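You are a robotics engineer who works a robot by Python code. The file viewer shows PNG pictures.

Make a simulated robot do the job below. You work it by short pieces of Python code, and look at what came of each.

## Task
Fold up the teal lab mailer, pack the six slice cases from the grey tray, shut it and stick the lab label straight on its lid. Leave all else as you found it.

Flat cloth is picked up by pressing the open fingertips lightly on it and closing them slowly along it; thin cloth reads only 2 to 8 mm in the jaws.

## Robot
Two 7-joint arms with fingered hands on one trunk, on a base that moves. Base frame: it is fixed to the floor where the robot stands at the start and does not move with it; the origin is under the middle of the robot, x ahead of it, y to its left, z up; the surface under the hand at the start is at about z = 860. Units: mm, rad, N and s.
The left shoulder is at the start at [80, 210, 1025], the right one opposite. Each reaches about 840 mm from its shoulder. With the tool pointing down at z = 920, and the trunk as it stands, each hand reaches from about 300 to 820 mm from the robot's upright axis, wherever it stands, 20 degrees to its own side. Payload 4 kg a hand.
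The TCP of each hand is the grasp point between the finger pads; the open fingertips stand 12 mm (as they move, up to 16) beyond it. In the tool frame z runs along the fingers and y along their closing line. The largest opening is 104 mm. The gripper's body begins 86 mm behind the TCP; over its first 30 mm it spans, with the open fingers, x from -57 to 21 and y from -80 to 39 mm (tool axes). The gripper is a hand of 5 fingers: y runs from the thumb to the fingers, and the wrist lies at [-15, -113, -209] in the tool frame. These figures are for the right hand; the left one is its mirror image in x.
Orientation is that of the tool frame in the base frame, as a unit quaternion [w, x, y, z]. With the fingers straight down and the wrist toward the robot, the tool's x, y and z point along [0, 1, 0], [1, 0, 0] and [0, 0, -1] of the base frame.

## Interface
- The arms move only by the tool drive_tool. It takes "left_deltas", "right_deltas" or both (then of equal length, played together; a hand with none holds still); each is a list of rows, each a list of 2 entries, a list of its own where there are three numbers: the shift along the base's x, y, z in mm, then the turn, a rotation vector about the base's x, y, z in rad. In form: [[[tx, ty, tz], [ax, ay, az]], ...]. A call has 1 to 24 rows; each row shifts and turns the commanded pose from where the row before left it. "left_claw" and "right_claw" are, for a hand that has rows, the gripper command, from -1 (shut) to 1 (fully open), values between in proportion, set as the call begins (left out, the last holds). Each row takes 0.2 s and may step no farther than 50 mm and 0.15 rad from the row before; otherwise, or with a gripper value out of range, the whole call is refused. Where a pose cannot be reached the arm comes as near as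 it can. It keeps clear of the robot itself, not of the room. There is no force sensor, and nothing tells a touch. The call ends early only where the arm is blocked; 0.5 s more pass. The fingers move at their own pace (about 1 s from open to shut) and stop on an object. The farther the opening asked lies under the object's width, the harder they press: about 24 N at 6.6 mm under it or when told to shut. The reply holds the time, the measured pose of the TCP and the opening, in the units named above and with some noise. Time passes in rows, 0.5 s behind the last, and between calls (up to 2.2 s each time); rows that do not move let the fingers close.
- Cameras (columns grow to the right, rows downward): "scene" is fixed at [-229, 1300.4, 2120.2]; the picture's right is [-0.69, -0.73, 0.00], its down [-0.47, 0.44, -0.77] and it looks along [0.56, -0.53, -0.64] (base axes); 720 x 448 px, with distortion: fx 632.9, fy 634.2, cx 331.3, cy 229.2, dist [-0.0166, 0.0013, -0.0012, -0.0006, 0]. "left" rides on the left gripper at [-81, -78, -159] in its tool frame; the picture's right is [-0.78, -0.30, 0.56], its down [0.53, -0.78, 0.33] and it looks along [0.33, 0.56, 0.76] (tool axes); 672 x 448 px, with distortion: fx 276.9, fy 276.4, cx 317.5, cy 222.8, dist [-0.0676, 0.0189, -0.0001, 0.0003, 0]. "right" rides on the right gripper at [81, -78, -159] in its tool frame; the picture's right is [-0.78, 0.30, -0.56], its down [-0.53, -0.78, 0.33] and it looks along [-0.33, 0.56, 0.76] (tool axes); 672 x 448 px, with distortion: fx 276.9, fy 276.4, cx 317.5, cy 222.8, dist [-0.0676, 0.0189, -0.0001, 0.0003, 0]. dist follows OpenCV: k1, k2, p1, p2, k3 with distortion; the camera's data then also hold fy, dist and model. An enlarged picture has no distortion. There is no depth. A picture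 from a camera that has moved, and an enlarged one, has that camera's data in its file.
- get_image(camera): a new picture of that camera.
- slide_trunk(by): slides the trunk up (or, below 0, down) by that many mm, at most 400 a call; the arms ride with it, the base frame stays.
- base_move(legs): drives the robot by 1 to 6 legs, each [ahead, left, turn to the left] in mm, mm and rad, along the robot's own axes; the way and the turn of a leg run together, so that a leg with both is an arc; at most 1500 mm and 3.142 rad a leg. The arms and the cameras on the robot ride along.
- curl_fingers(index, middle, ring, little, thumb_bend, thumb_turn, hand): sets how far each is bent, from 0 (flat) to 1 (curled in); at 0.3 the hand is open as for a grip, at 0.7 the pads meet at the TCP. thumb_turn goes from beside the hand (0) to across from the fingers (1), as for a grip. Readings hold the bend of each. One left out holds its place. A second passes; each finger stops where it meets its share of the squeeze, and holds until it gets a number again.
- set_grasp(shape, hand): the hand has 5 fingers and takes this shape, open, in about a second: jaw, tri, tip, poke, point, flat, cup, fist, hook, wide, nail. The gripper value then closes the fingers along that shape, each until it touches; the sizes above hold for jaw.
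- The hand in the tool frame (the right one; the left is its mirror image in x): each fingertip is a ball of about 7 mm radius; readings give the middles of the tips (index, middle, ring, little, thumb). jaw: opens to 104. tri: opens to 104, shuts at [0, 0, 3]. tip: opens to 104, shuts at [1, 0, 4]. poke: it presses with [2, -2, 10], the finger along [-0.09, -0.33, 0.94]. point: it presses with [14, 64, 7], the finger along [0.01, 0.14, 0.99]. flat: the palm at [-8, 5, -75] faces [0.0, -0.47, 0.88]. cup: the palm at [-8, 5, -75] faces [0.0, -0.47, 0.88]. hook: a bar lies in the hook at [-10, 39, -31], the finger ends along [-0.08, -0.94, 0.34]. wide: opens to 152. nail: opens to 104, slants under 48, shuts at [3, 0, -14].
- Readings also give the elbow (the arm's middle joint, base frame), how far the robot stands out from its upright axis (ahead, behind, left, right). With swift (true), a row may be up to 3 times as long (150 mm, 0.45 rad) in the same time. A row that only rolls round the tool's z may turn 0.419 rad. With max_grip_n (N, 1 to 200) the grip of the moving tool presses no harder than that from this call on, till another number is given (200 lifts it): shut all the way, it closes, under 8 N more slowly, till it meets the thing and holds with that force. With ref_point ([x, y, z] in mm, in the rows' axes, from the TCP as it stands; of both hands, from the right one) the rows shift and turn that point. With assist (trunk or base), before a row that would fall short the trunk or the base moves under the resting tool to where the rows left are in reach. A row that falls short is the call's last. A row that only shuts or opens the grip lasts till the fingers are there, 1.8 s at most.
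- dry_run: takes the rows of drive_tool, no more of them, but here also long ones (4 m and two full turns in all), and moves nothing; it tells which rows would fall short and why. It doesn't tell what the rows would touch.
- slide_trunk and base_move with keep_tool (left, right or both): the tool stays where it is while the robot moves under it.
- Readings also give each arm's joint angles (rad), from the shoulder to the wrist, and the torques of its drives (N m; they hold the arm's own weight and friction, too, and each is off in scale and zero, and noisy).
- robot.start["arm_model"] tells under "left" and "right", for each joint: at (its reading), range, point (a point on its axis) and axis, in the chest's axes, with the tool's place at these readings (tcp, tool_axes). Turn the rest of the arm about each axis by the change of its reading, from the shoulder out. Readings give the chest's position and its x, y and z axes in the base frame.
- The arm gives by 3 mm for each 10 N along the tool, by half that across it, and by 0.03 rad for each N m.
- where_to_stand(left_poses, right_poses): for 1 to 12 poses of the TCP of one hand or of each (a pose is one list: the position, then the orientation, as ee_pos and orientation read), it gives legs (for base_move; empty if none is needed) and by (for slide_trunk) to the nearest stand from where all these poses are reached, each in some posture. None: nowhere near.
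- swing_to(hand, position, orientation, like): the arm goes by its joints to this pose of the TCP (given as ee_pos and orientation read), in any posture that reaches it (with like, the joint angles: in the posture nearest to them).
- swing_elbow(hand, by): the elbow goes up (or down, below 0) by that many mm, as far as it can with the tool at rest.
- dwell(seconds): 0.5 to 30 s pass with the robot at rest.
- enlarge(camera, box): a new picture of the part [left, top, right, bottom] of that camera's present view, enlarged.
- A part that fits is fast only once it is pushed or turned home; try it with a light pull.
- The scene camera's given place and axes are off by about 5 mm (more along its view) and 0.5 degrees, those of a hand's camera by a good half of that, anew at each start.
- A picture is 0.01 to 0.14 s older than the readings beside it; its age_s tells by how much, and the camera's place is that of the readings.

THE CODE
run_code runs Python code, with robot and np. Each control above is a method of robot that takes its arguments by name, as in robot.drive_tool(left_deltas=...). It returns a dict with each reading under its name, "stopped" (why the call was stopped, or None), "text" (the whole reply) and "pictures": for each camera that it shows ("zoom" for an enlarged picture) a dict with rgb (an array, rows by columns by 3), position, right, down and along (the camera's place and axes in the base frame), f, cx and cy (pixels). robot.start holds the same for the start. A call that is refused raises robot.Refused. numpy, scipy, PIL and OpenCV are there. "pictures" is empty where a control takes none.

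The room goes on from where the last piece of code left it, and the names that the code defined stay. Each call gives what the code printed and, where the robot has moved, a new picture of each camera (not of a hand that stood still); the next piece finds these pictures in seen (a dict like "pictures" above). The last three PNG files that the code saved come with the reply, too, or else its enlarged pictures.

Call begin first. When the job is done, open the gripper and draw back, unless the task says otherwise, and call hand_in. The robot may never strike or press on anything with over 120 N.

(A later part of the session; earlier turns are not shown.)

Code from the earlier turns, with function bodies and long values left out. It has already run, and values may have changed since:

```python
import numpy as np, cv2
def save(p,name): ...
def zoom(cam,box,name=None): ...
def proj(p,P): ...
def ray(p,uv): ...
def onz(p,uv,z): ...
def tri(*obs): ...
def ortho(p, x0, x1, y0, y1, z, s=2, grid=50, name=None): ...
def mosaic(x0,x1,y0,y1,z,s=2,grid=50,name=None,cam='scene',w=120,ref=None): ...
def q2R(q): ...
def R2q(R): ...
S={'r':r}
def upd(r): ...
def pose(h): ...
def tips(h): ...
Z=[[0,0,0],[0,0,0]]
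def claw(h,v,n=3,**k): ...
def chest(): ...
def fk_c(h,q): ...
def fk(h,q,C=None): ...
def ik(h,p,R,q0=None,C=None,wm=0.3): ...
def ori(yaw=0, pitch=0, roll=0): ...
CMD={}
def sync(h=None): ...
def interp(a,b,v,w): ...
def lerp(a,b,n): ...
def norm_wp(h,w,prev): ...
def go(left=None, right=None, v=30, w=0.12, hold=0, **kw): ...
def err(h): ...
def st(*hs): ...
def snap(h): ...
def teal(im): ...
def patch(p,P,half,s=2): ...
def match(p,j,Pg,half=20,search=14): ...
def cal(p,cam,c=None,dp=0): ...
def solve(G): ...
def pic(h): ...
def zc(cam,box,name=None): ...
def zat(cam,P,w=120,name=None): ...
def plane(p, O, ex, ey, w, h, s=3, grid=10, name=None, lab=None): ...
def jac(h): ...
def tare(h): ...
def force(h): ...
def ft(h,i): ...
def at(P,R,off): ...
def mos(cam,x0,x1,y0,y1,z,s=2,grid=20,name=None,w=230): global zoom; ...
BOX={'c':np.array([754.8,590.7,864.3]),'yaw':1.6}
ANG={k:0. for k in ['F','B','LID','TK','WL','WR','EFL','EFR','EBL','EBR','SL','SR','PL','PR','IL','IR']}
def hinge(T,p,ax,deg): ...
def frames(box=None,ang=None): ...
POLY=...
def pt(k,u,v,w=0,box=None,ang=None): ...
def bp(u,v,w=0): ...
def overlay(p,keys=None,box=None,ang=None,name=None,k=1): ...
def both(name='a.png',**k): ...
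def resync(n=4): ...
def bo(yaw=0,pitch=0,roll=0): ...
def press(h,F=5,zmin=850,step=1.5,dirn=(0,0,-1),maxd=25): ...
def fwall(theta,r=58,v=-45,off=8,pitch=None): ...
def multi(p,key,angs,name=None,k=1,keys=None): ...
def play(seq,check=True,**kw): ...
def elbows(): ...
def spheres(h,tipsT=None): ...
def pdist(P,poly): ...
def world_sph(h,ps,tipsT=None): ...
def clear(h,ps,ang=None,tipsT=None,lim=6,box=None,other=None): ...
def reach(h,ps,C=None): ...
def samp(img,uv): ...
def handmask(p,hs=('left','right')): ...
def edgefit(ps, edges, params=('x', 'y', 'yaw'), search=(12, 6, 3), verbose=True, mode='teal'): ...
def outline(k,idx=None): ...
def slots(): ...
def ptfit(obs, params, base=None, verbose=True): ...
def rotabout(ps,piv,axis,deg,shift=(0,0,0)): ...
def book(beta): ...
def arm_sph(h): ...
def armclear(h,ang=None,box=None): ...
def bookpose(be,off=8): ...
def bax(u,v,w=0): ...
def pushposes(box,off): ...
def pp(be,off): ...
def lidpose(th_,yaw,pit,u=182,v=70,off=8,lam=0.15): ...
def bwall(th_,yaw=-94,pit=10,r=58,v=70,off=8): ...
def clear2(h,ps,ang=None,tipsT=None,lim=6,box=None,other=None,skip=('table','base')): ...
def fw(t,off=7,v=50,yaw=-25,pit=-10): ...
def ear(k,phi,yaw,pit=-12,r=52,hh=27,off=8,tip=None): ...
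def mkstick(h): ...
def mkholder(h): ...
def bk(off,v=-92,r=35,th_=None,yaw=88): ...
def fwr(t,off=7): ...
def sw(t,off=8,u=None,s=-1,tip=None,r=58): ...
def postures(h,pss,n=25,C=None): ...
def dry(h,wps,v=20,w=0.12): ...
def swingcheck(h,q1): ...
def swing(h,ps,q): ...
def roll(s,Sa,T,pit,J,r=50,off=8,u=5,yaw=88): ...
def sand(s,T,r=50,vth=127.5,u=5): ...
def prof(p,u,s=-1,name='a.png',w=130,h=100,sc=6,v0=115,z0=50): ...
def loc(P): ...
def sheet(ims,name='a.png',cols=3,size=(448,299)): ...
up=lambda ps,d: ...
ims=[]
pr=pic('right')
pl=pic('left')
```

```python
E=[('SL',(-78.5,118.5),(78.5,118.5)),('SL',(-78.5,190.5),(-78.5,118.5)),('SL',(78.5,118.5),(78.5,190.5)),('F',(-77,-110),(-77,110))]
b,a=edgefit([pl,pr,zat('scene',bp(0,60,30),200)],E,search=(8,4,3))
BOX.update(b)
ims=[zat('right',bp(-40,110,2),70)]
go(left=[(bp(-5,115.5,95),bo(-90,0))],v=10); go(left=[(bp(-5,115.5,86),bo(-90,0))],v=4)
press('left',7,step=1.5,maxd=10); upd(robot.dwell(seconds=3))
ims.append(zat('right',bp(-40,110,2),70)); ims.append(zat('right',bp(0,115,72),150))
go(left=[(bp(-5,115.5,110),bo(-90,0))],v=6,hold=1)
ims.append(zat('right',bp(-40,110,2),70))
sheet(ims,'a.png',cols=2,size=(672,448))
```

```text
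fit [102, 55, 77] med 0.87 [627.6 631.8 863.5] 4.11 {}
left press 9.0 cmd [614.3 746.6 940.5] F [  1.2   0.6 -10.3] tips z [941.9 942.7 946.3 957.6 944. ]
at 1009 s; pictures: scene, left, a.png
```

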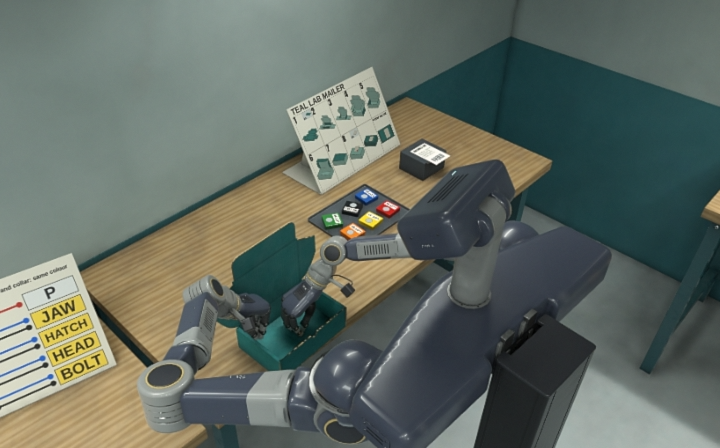

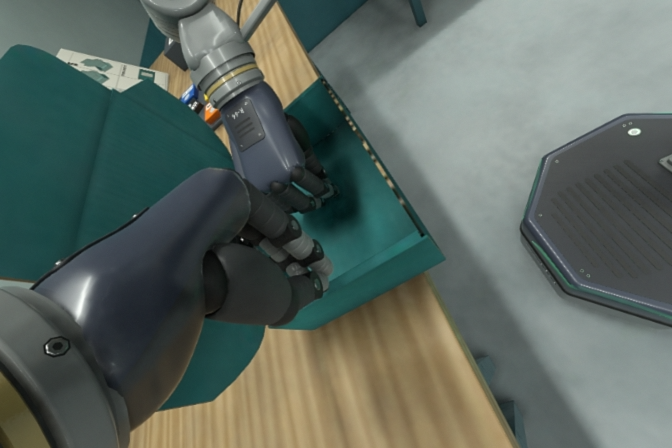

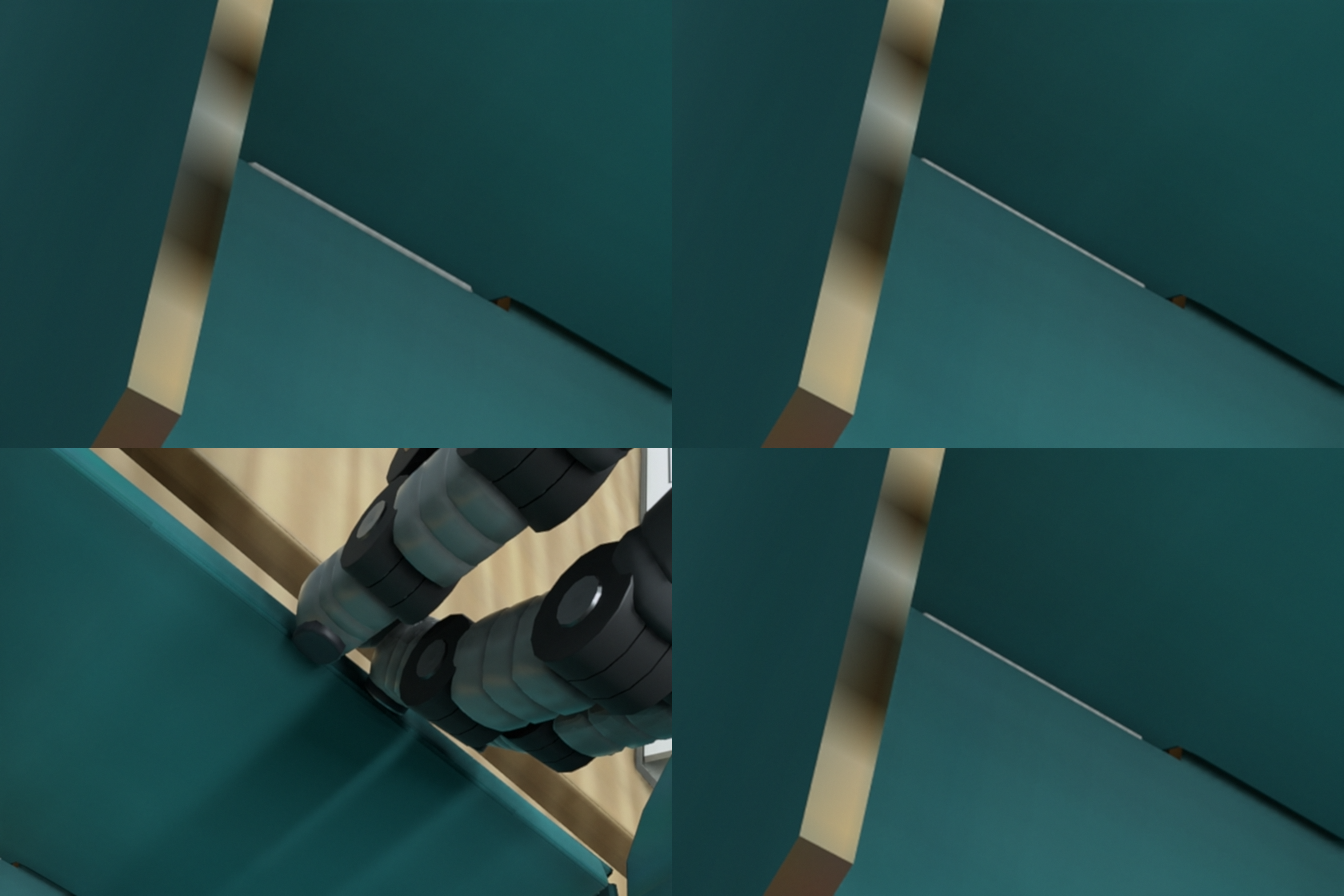

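```python
go(left=[(bp(-20,150,150),bo(-80,0)),(bp(-40,200,190),bo(-55,0))],v=20)
go(right=[up(CMD['right'],15)],v=6); go(right=[up(CMD['right'],100)],v=20)
tg=(bp(-5,-115.5,100),bo(90,0)); dry('right',[tg]); print(clear2('right',tg,lim=25))
go(right=[(bp(-5,-115.5,125),bo(90,0)),tg],v=15,hold=1)
pl=pic('left'); pr=pic('right')
E=[('SR',(78.5,-118.5),(-78.5,-118.5)),('SR',(-78.5,-118.5),(-78.5,-190.5)),('SR',(78.5,-190.5),(78.5,-118.5)),('SL',(-78.5,118.5),(78.5,118.5)),('SL',(-78.5,190.5),(-78.5,118.5)),('SL',(78.5,118.5),(78.5,190.5)),('F',(-77,-110),(-77,110))]
both('a.png')
```

```text
every row is in reach
{'SR/idxT': 18, 'PR/idxT': 16, 'IR/idxT': 16}
at 1017 s; pictures: scene, right, left, a.png
```

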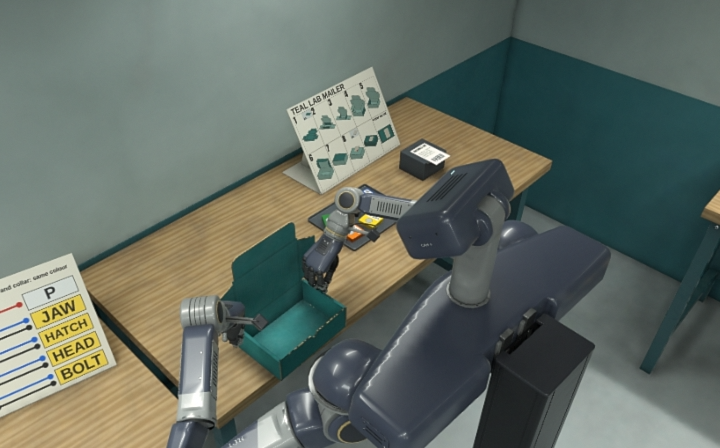

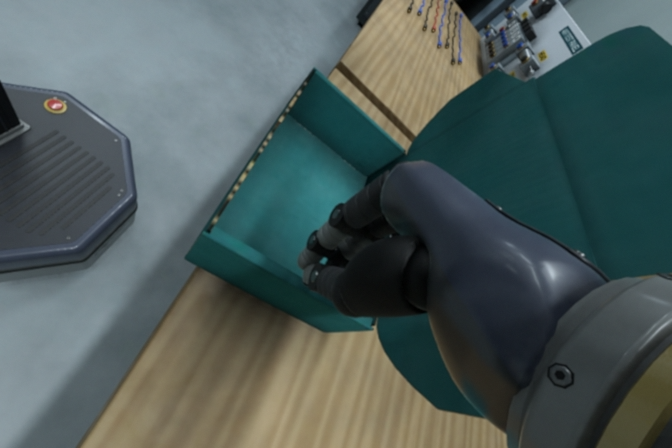

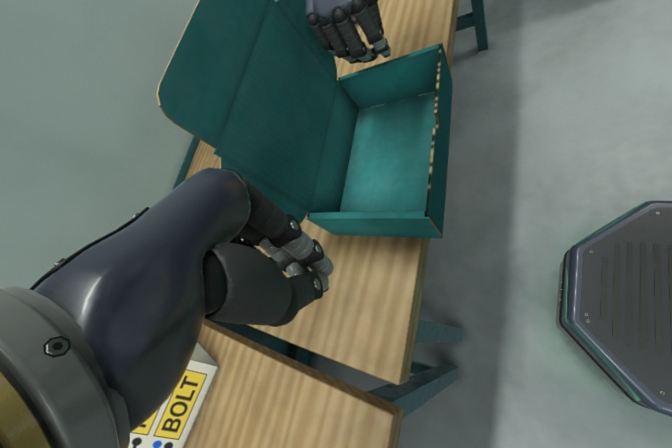

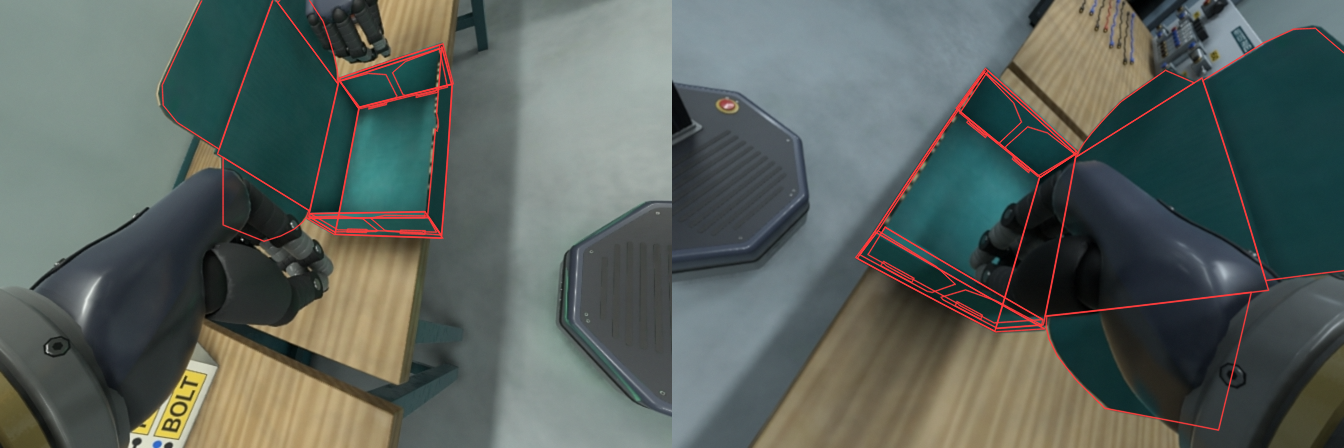

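```python
EB=[('SR',(78.5,-118.5),(-78.5,-118.5)),('SR',(-78.5,-118.5),(-78.5,-190.5)),('SR',(78.5,-190.5),(78.5,-118.5)),('SL',(-78.5,118.5),(78.5,118.5)),('SL',(-78.5,190.5),(-78.5,118.5)),('SL',(78.5,118.5),(78.5,190.5)),('F',(-77,-110),(-77,110))]
b,a=edgefit([pl,pr],EB,search=(6,4,3)); BOX.update(b)
ims=[zat('left',bp(0,-110,2),110)]
go(right=[(bp(-5,-115.5,86),bo(90,0))],v=4)
press('right',7,step=1.5,maxd=10); upd(robot.dwell(seconds=3))
ims.append(zat('left',bp(0,-115,72),110))
go(right=[(bp(-5,-115.5,110),bo(90,0))],v=6,hold=1)
ims.append(zat('left',bp(0,-110,2),110)); ims.append(zat('right',bp(0,110,2),110))
sheet(ims,'a.png',cols=2,size=(672,448))
print(POLY['WL'],POLY['TK'],POLY['LID'],POLY['F'])
```

```text
fit [116, 113] med 1.42 [628.8 631.6 863.5] 3.58 {}
right press 7.5 cmd [631.1 516.  942. ] F [-0.7 -1.2 -8.9] tips z [941.1 940.3 943.6 956.1 941.7]
[[(150, 107.7), (152, 118), (158, 128), (170, 141), (190, 156), (213, 169.3), (269, 169.3), (291, 107.7)]] [[(297.6, -102.5), (341, -102.5), (356, -96), (362.5, -81), (362.5, 81), (356, 96), (341, 102.5), (297.6, 102.5)]] [[(148, -107.7), (297.6, -107.7), (297.6, 107.7), (148, 107.7)]] [[(-77, -115.5), (-148, -115.5), (-148, -11), (-140, -8), (-137, 0), (-140, 8), (-148, 11), (-148, 115.5), (-77, 115.5)]]
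at 1025 s; pictures: scene, right, a.png
```

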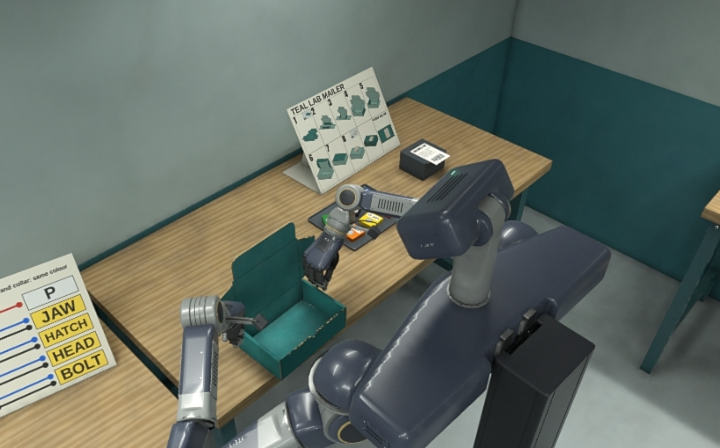

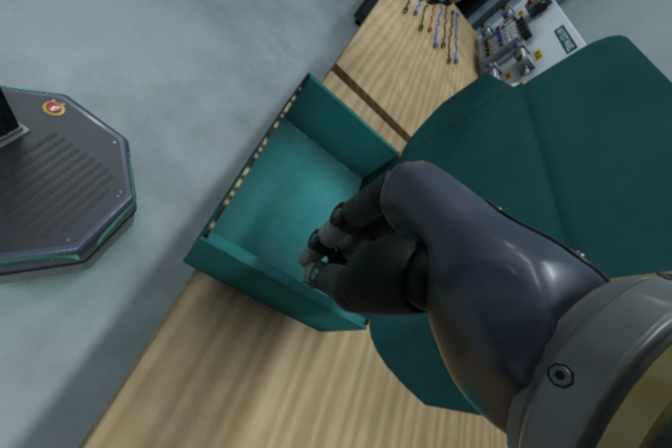

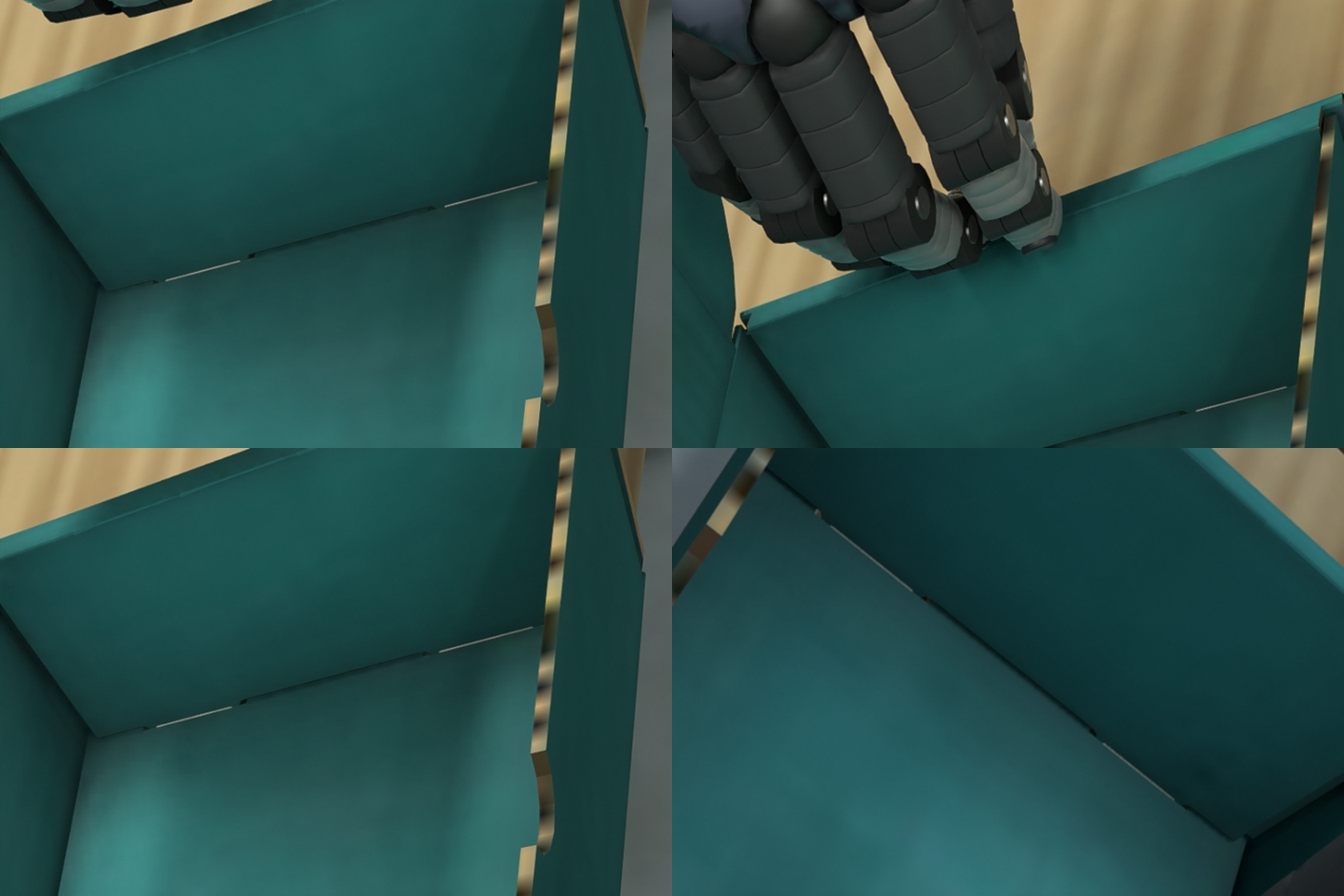

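```python
upd(robot.drive_tool(right_deltas=[Z],max_grip_n=200)); upd(robot.set_grasp(shape='jaw',hand='right')); upd(robot.dwell(seconds=1)); claw('right',36/52-1,6)
print(S['r']['right_fingertips'])
g=(bp(-10,-115.2,48),bo(90,0)); print(clear2('right',g,lim=10))
go(right=[(bp(-10,-115.2,95),bo(90,0)),g],v=10,hold=1)
claw('right',-1,6,max_grip_n=14); print(S['r']['right_gripper_width'],err('right'))
ims=[pic('left')]
B1=dict(c=np.array([680,570,863.5]),yaw=1.9)
g1=(pt('base',-10,-115.2,48,box=B1),ori(91.9,0))
dry('right',[g1])
go(right=[g1],v=6,w=0.02,hold=2); print(err('right'))
claw('right',36/52-1,5)
go(right=[up(g1,75)],v=12,hold=1)
BOX.update(B1)
pl=pic('left'); pr=pic('right'); b,a=edgefit([pl,pr],EB,search=(12,6,4,3)); BOX.update(b)
both('a.png')
```

```text
[[5.2, 25.1, 3.8], [-11.1, 25.0, 3.8], [-28.8, 26.2, -0.8], [-41.3, 28.3, -11.9], [0.1, -25.6, 3.3]]
{}
3.4 (array([-1.2,  0.5, -1.6]), array([-0. ,  0.2,  0.2]))
every row is in reach
(array([-0.3,  1. , -1.6]), array([0.1, 0. , 0.2]))
fit [118, 96] med 0.74 [690.4 567.4 863.5] -2.79 {}
at 1042 s; pictures: scene, right, a.png
```

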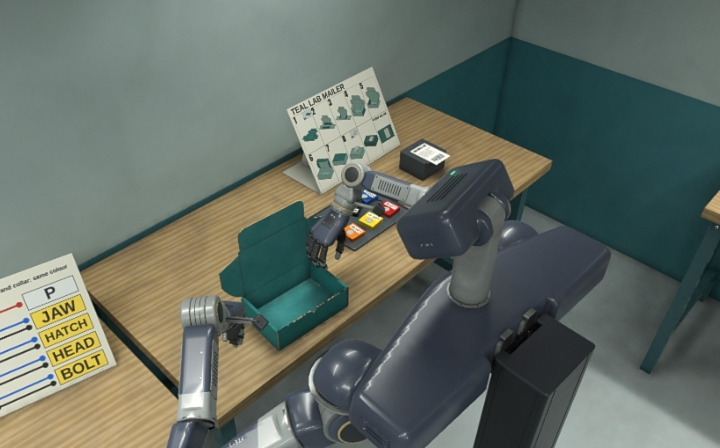

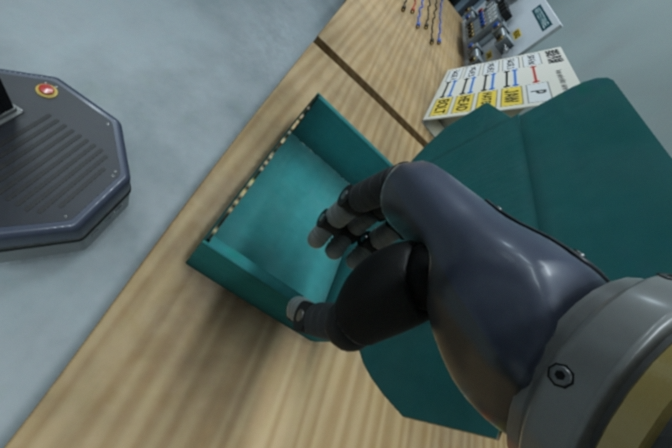

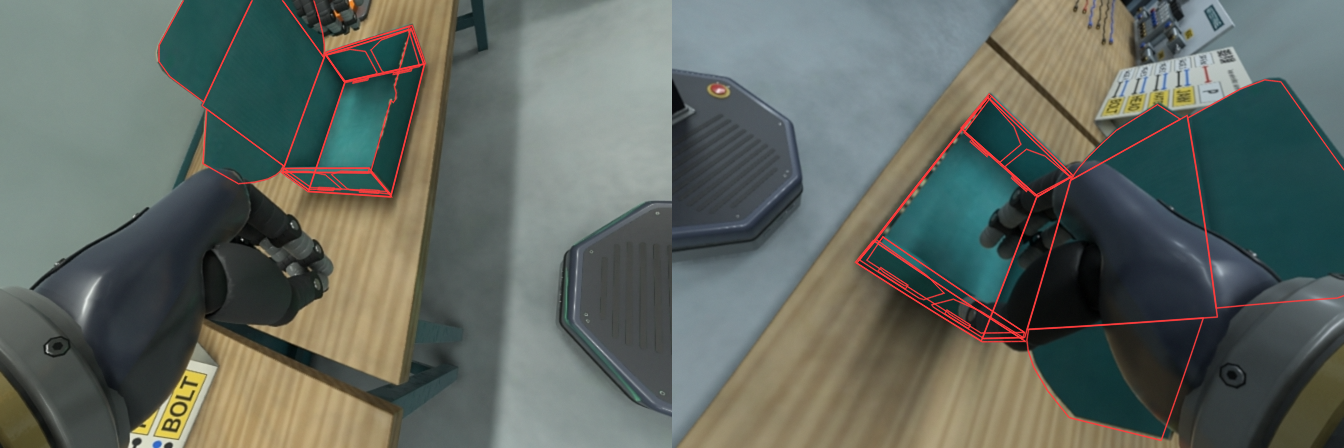

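```python
print([k for k in S['r'].keys()])
wl=[(np.array([520,900,1090.]),ori(-50,0)),(np.array([490,1020,1100.]),ori(-30,0))]
wr=[(np.array([650,400,1060.]),ori(60,0)),(np.array([640,380,1090.]),ori(10,0))]
dry('left',wl); dry('right',wr)
go(left=wl,right=wr,v=25)
r=upd(robot.base_move(legs=[[100,-260,0]])); print(r['stopped']); resync(2); st(); elbows()
print([l for l in r['text'].split('\n') if l.startswith(('chest','trunk','robot','stands'))])
```

```text
['stopped', 'text', 'clock', 'left_ee_pos', 'left_orientation', 'left_gripper_width', 'left_shape', 'left_bend', 'left_fingertips', 'left_joint angles', 'left_joint torques', 'left_elbow', 'right_ee_pos', 'right_orientation', 'right_gripper_width', 'right_shape', 'right_bend', 'right_fingertips', 'right_joint angles', 'right_joint torques', 'right_elbow', "right joints allow a turn about the tool's z of", 'trunk travel left (down, up)', 'robot x, y, heading', 'stands out', 'chest position', 'chest axes', 'pictures']
every row is in reach
every row is in reach
None
left pos [ 587.9  758.6 1097.8] err [-0.1 -0.1  0.3] [-0.1 -0.  -0. ] w 0.0 q [ 1.7  1.2 -1.2  1.9  1.6 -1.4 -0.3]
right pos [ 738.8  116.7 1089.6] err [ 0.3 -0.3  0.7] [0.1 0.  0. ] w 34.4 q [ 1.1  1.6 -1.6  1.7  1.4 -1.   0.5]
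elbows [234.5, 886.7, 1163.1] [383.0, -92.6, 1299.9]
['trunk travel left (down, up): [-654.0, 186.0]', 'robot x, y, heading: [194.8, 396.8, -0.005]', 'stands out: [607.0, 270.0, 549.0, 556.0]', 'chest position: [201.3, 397.7, 1279.1]', 'chest axes: [[1.0, -0.0078, -0.0022], [0.0078, 1.0, 0.0002], [0.0022, -0.0002, 1.0]]']
at 1050 s; pictures: scene, right, left
```

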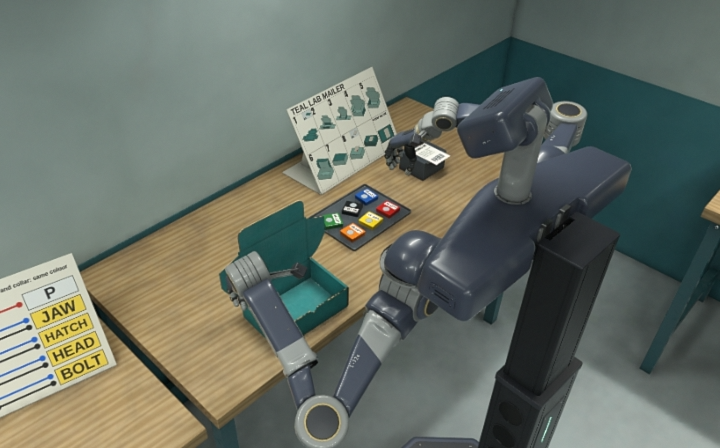

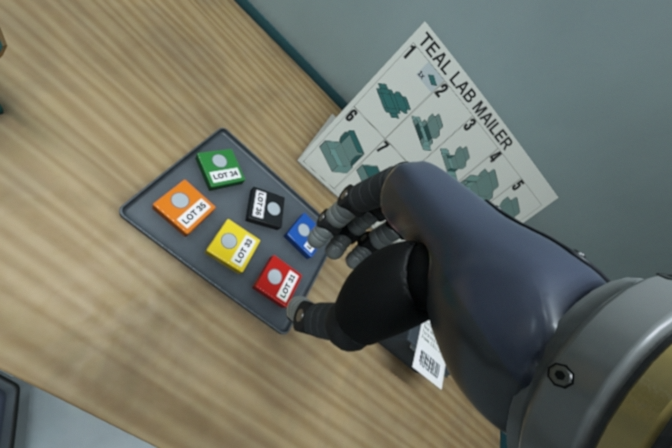

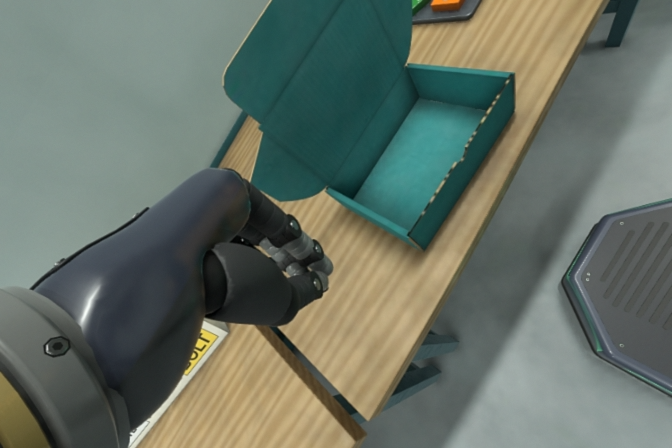

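```python
LAB1=zat('right',[890,-230,940],200,'c.png')
go(right=[(np.array([800,20,1020.]),ori(10,0))],v=20,hold=2)
C1=zat('right',[865,150,875],260,'a.png')
CS=zat('scene',[865,150,875],120,'b.png')
print(C1['position'],CS['position'])
```

```text
[ 710.9   83.4 1174.7] [-233.2 1298.2 2130.5]
at 1052 s; pictures: scene, right, c.png, a.png, b.png
```

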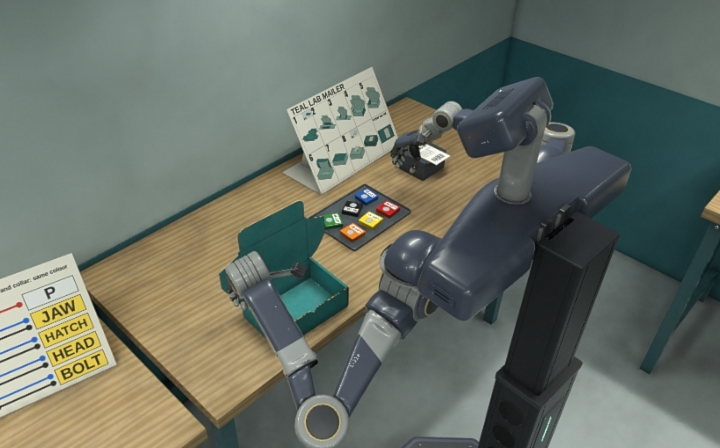

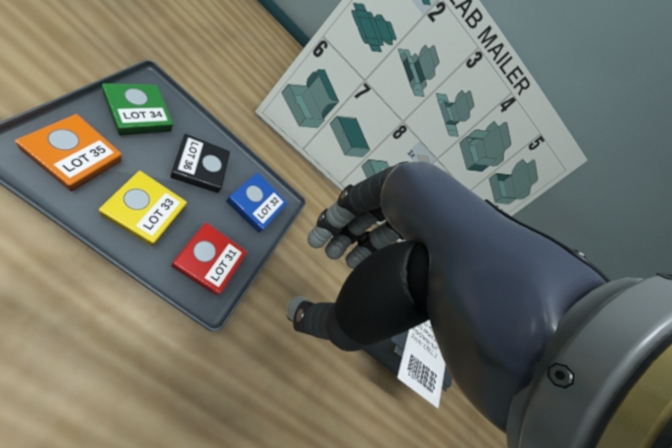

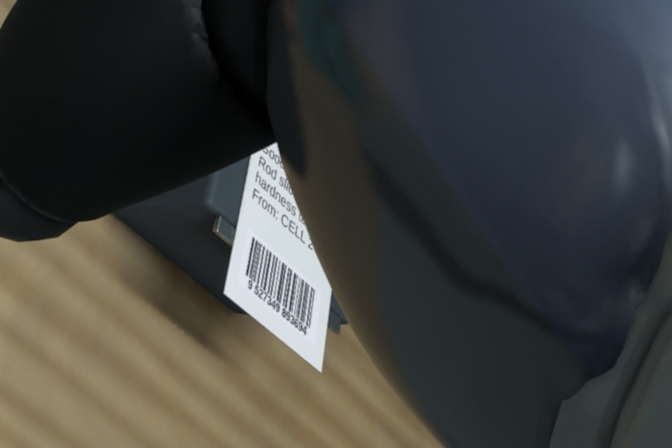

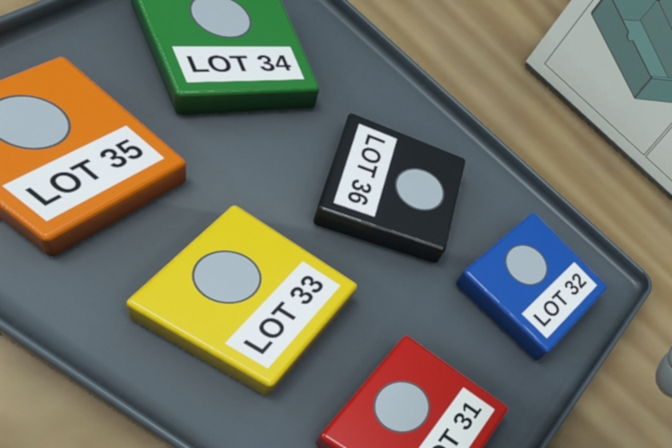

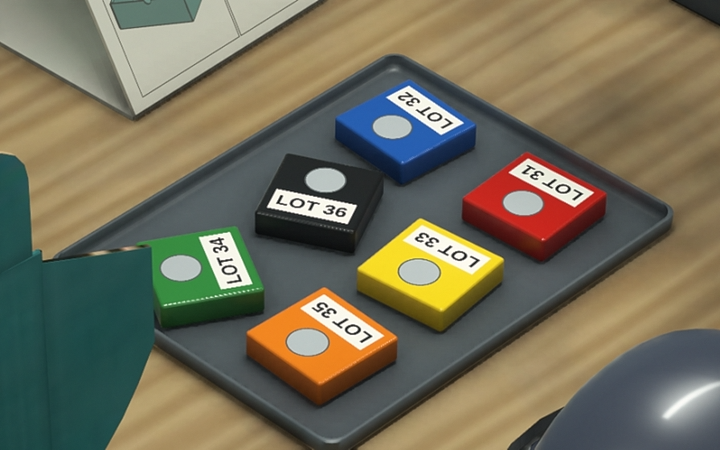

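```python
# yellow corners: C1 left(128,301)=near-left ; top(234,206)=far-left ; right(357,285)=far-right ; bottom(269,380)=near-right
for n,a,b in [('y nl',(128,301),(441,313)),('y fl',(234,206),(357,265)),('y fr',(357,285),(421,218)),('y nr',(269,380),(504,260)),('y dot',(226,277),(419,271)),('r dot',(401,406),(523,203)),('b dot',(526,265),(392,127)),('k dot',(420,189),(326,180)),('y nl bot',(133,320),(441,334))]:
    print(n,tri((C1,a),(CS,b)))
```

```text
y nl (array([782. , 176.9, 880.8]), [1.0, 1.0])
y fl (array([835.5, 183.1, 884. ]), [0.3, 0.3])
y fr (array([842.4, 129. , 882.6]), [0.7, 0.7])
y nr (array([788.4, 123.6, 882.8]), [1.6, 1.6])
y dot (array([810.4, 163.1, 883.9]), [0.3, 0.3])
r dot (array([812.9,  81.1, 883.2]), [0.5, 0.5])
b dot (array([908.8,  82.8, 882.8]), [0.4, 0.4])
k dot (array([900. , 142.8, 883.4]), [0.7, 0.7])
y nl bot (array([781.9, 175.5, 865.6]), [0.5, 0.5])
at 1052 s; pictures: none, as the robot has not moved
```

```python
imR=mos('right',750,980,10,300,883,s=3,grid=0)
imS=ortho(CS,750,980,10,300,883,s=3,grid=0)
print(imR.shape,imS.shape)
save(np.hstack([imR,imS[:imR.shape[0]]]),'a.png')
```

```text
(690, 870, 3) (690, 870, 3)
at 1052 s; pictures: a.png
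```

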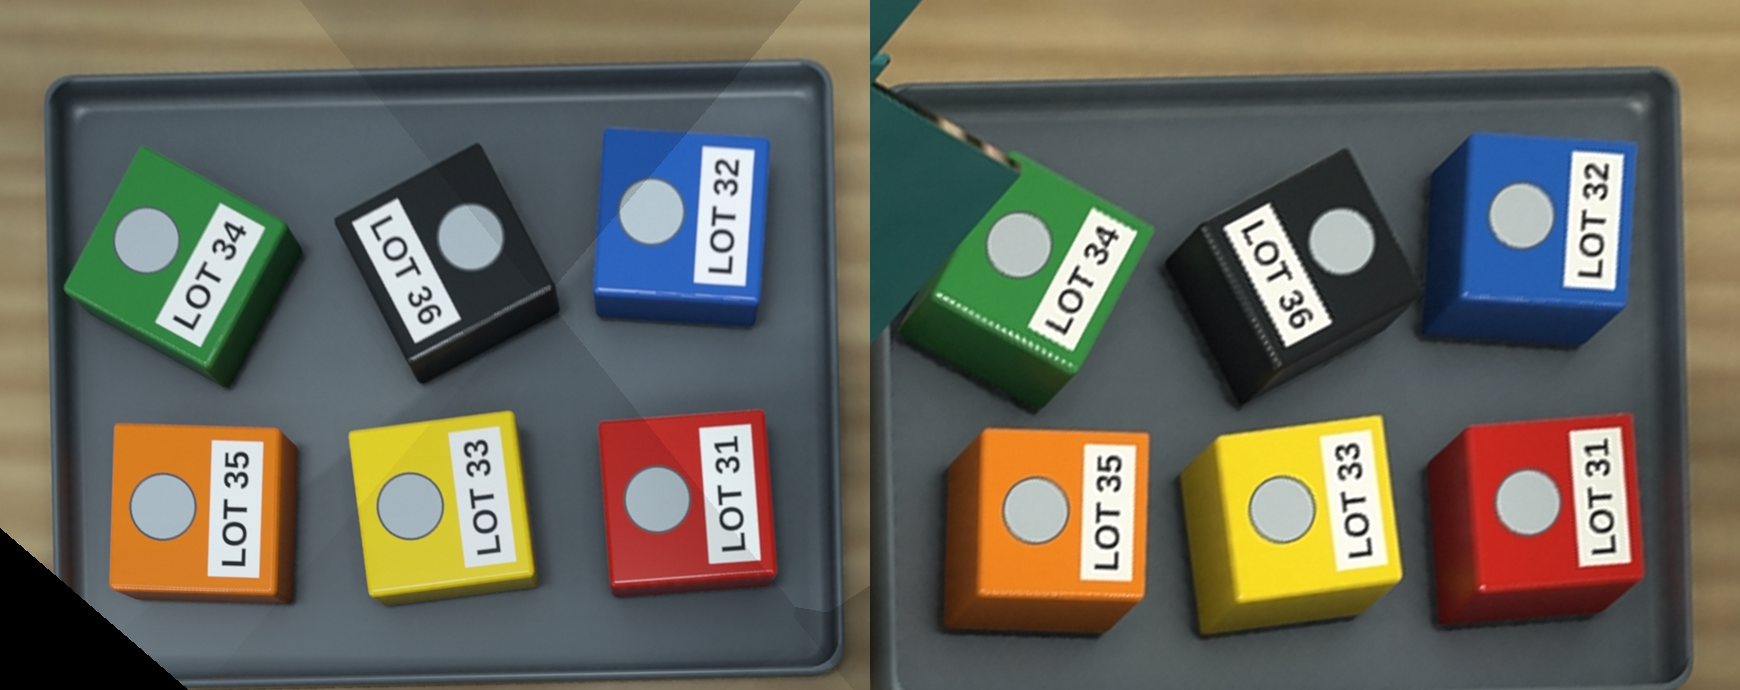

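```python
CASES={'blue':(908.5,72.5,-3.2),'black':(895.6,151.5,27.3),'green':(894,241.7,-29),'red':(814.1,70.9,4),'yellow':(812,152.9,7.3),'orange':(810.7,235.1,-1.7)}
GO=np.array([-5,0,5.5])  # case centre in the tool frame
claw('right',72/52-1,5,max_grip_n=200); JR=np.array(S['r']['right_fingertips']); print(JR)
def pk(n): 
    x,y,a=CASES[n]; return at([x,y,874.5],ori(a,0),GO)
def plc(v,layer,u=-3): return at(bp(u,v,1.15+9+18*layer+0.5),bo(0,0),GO)
for v_ in (64,2,-60):
    print(v_,clear2('right',plc(v_,0),tipsT=JR,lim=15),clear2('right',up(plc(v_,0),50),tipsT=JR,lim=15))
dry('left',[(np.array([570,860,1100.]),ori(-35,0))])
via=lambda: (np.array([680,310,990.]),bo(0,0))
dry('right',[up(pk('blue'),80),pk('blue'),up(pk('blue'),110),via(),up(plc(64,0),110),plc(64,0),up(plc(64,0),110),via(),up(pk('black'),80),pk('black'),up(pk('green'),80),pk('green')])
```

```text
[[  6.5  43.2   4.3]
 [ -9.8  42.6   4.6]
 [-28.4  43.9  -0.5]
 [-41.5  43.8 -13.4]
 [  0.2 -43.3   3. ]]
64 {} {}
2 {} {}
-60 {'EBR/lit1': 10, 'SR/lit1': 12, 'PR/lit1': 6, 'IR/lit1': 6} {'PR/litT': 9, 'IR/litT': 9}
every row is in reach
every row is in reach
at 1053 s; pictures: scene, right
```

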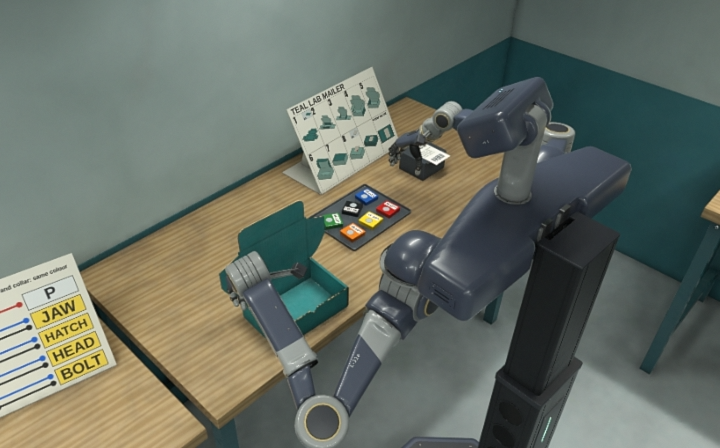

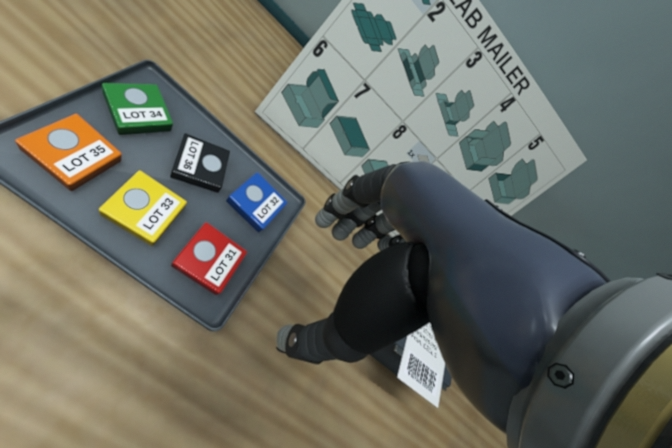

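```python
go(left=[(np.array([570,860,1100.]),ori(-35,0))],v=25)
claw('right',68/52-1,3)
def pick(n,look=True):
    g=pk(n); go(right=[up(g,90),up(g,28)],v=22,hold=1)
    ims=[zat('right',[*CASES[n][:2],880],200)]
    go(right=[g],v=7,hold=2); e0=err('right')[0]
    ims.append(zat('right',[*CASES[n][:2],880],200))
    claw('right',-1,5,max_grip_n=10); w_=S['r']['right_gripper_width']; print(n,'err',e0,'width',w_,S['r']['right_fingertips'])
    assert 48<w_<58
    go(right=[up(g,10)],v=4); go(right=[up(g,110)],v=15,hold=1); w_=S['r']['right_gripper_width']; print('held',w_)
    assert 48<w_<58
    ims.append(zat('right',pose('right')[0],200))
    return ims
ims=pick('blue'); sheet(ims,'a.png',cols=3,size=(600,400))
```

```text
blue err [-0.1  0.   0.4] width 49.9 [[5.6, 30.7, 4.3], [-10.7, 30.9, 3.9], [-27.7, 30.3, -0.1], [-41.9, 41.0, -12.5], [1.5, -35.6, 3.3]]
held 49.9
at 1064 s; pictures: scene, right, left, a.png
```

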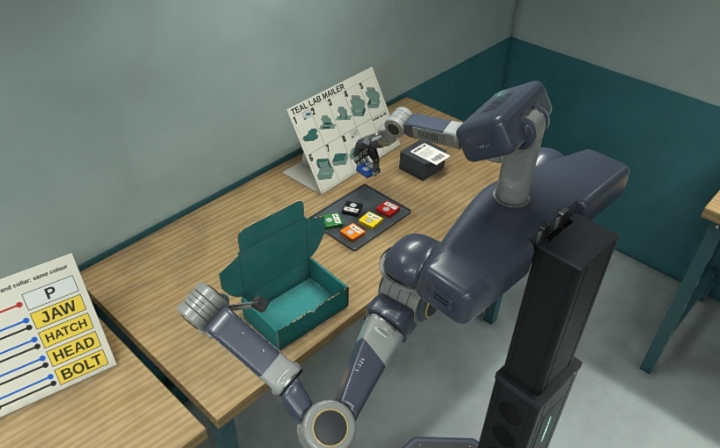

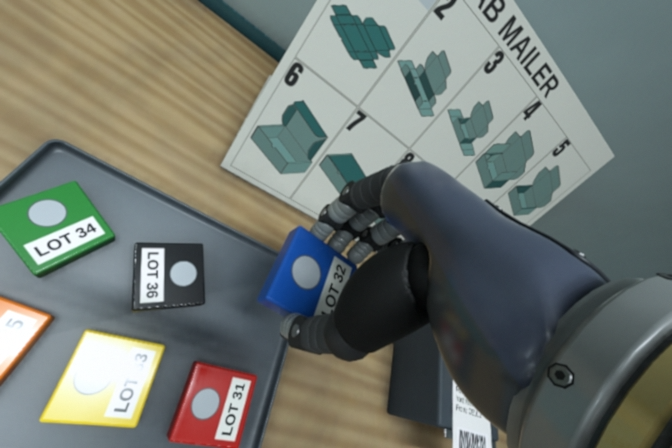

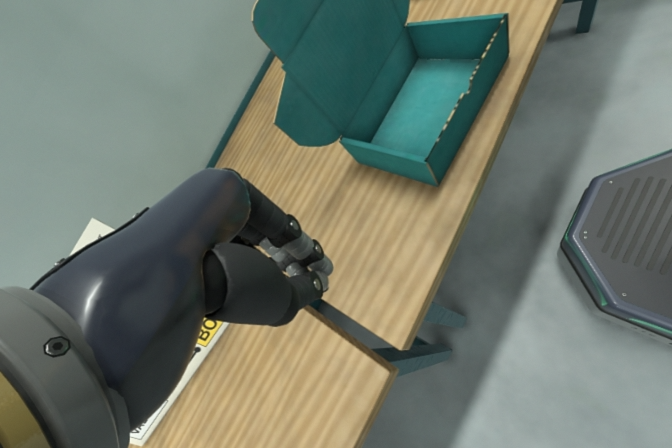

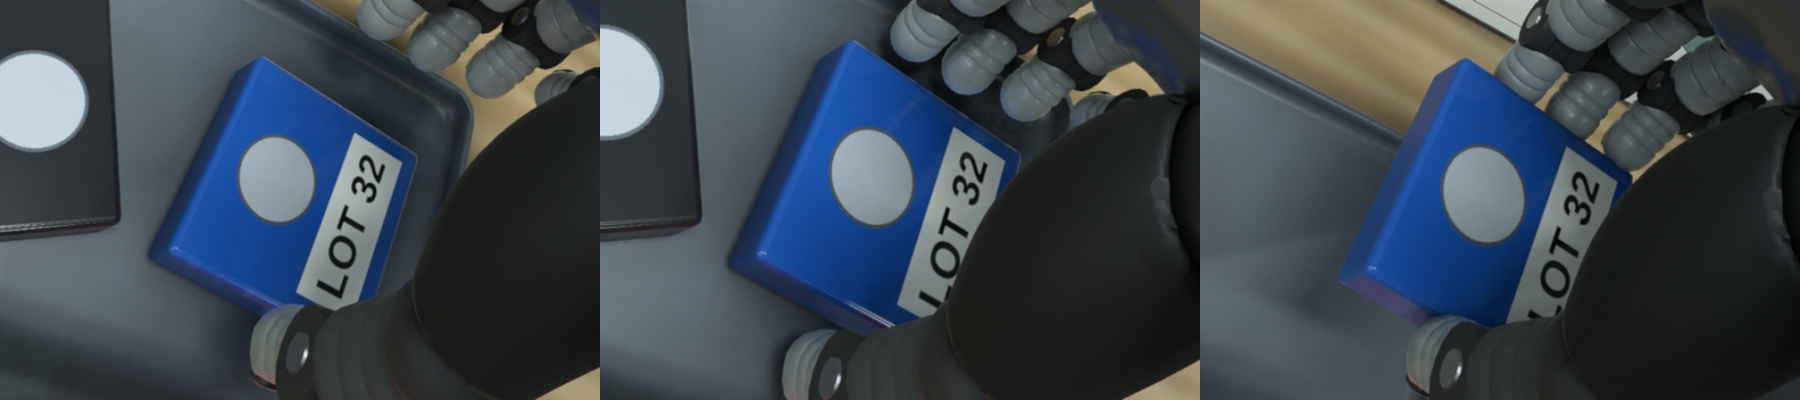

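```python
def casebox(p,c,R,col=(255,255,0)):
    im=p['rgb'].copy(); C=np.array([[sx*27.7,sy*27.7,sz*9] for sz in (-1,1) for sx,sy in ((-1,-1),(1,-1),(1,1),(-1,1))]); uv=proj(p,c+R.apply(C))
    for i,j in [(0,1),(1,2),(2,3),(3,0),(4,5),(5,6),(6,7),(7,4),(0,4),(1,5),(2,6),(3,7)]: cv2.line(im,tuple(np.round(uv[i]*16).astype(int)),tuple(np.round(uv[j]*16).astype(int)),col,1,cv2.LINE_AA,4)
    return im
def inhand():
    T=np.array(S['r']['right_fingertips']); return np.array([GO[0],(T[:2,1].mean()+T[4,1])/2,GO[2]])
off=inhand(); print(off)
tg=at(bp(-3,64,1.15+9),bo(0,0),off)
go(right=[via(),up(plc(0,0),112),up(tg,112)],v=22,hold=2)
p_,R_=CMD['right']; c=p_+R_.apply(off)
sheet([casebox(zat('left',c,90),c,R_),casebox(zat('scene',c,60),c,R_),casebox(zat('right',c,200),c,R_)],'a.png',cols=3,size=(600,400))
```

```text
[-5.  -3.5  5.5]
at 1072 s; pictures: scene, right, a.png
```

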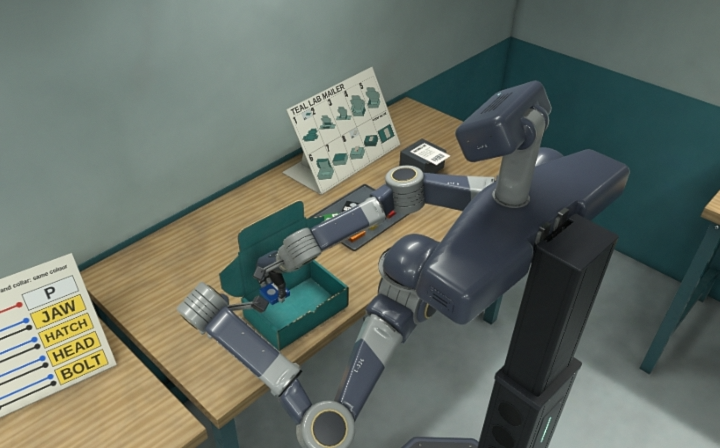

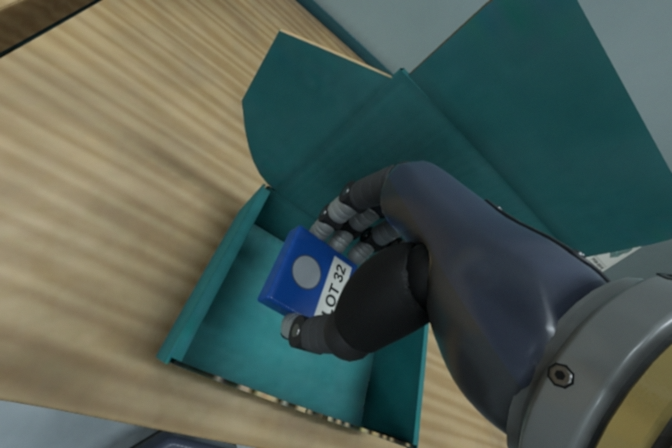

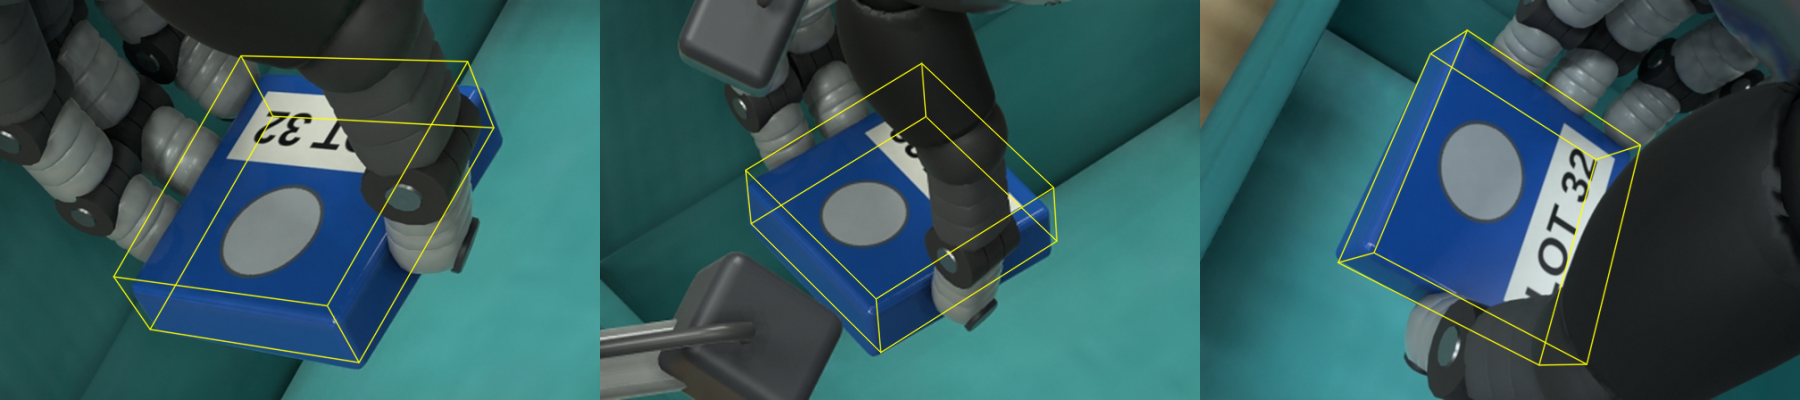

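```python
def place(v,layer,off,u=-3):
    tg=at(bp(u,v,1.15+9+18*layer),bo(0,0),off)
    go(right=[up(tg,20)],v=15); go(right=[up(tg,4)],v=5,hold=1); tare('right')
    for d in (2,0,-1.5):
        go(right=[up(tg,d)],v=3); f=force('right')
        if f[2]<-5: break
    print('place',d,f,err('right')[0],S['r']['right_gripper_width'])
    claw('right',60/52-1,3); claw('right',68/52-1,3)
    go(right=[up(tg,15)],v=5); go(right=[up(tg,112-18*layer)],v=20,hold=1)
    c=bp(u,v,1.15+9+18*layer)
    return [casebox(zat('right',c,200),c,bo(0,0)),casebox(zat('left',bp(0,0,20),130),c,bo(0,0))]
off[2]=8
ims=place(64,0,off); sheet(ims,'a.png',cols=2,size=(672,448))
```

```text
place -1.5 [ 0.7  0.5 -1.1] [-1.5  0.2  0.5] 49.5
at 1082 s; pictures: scene, right, a.png
```

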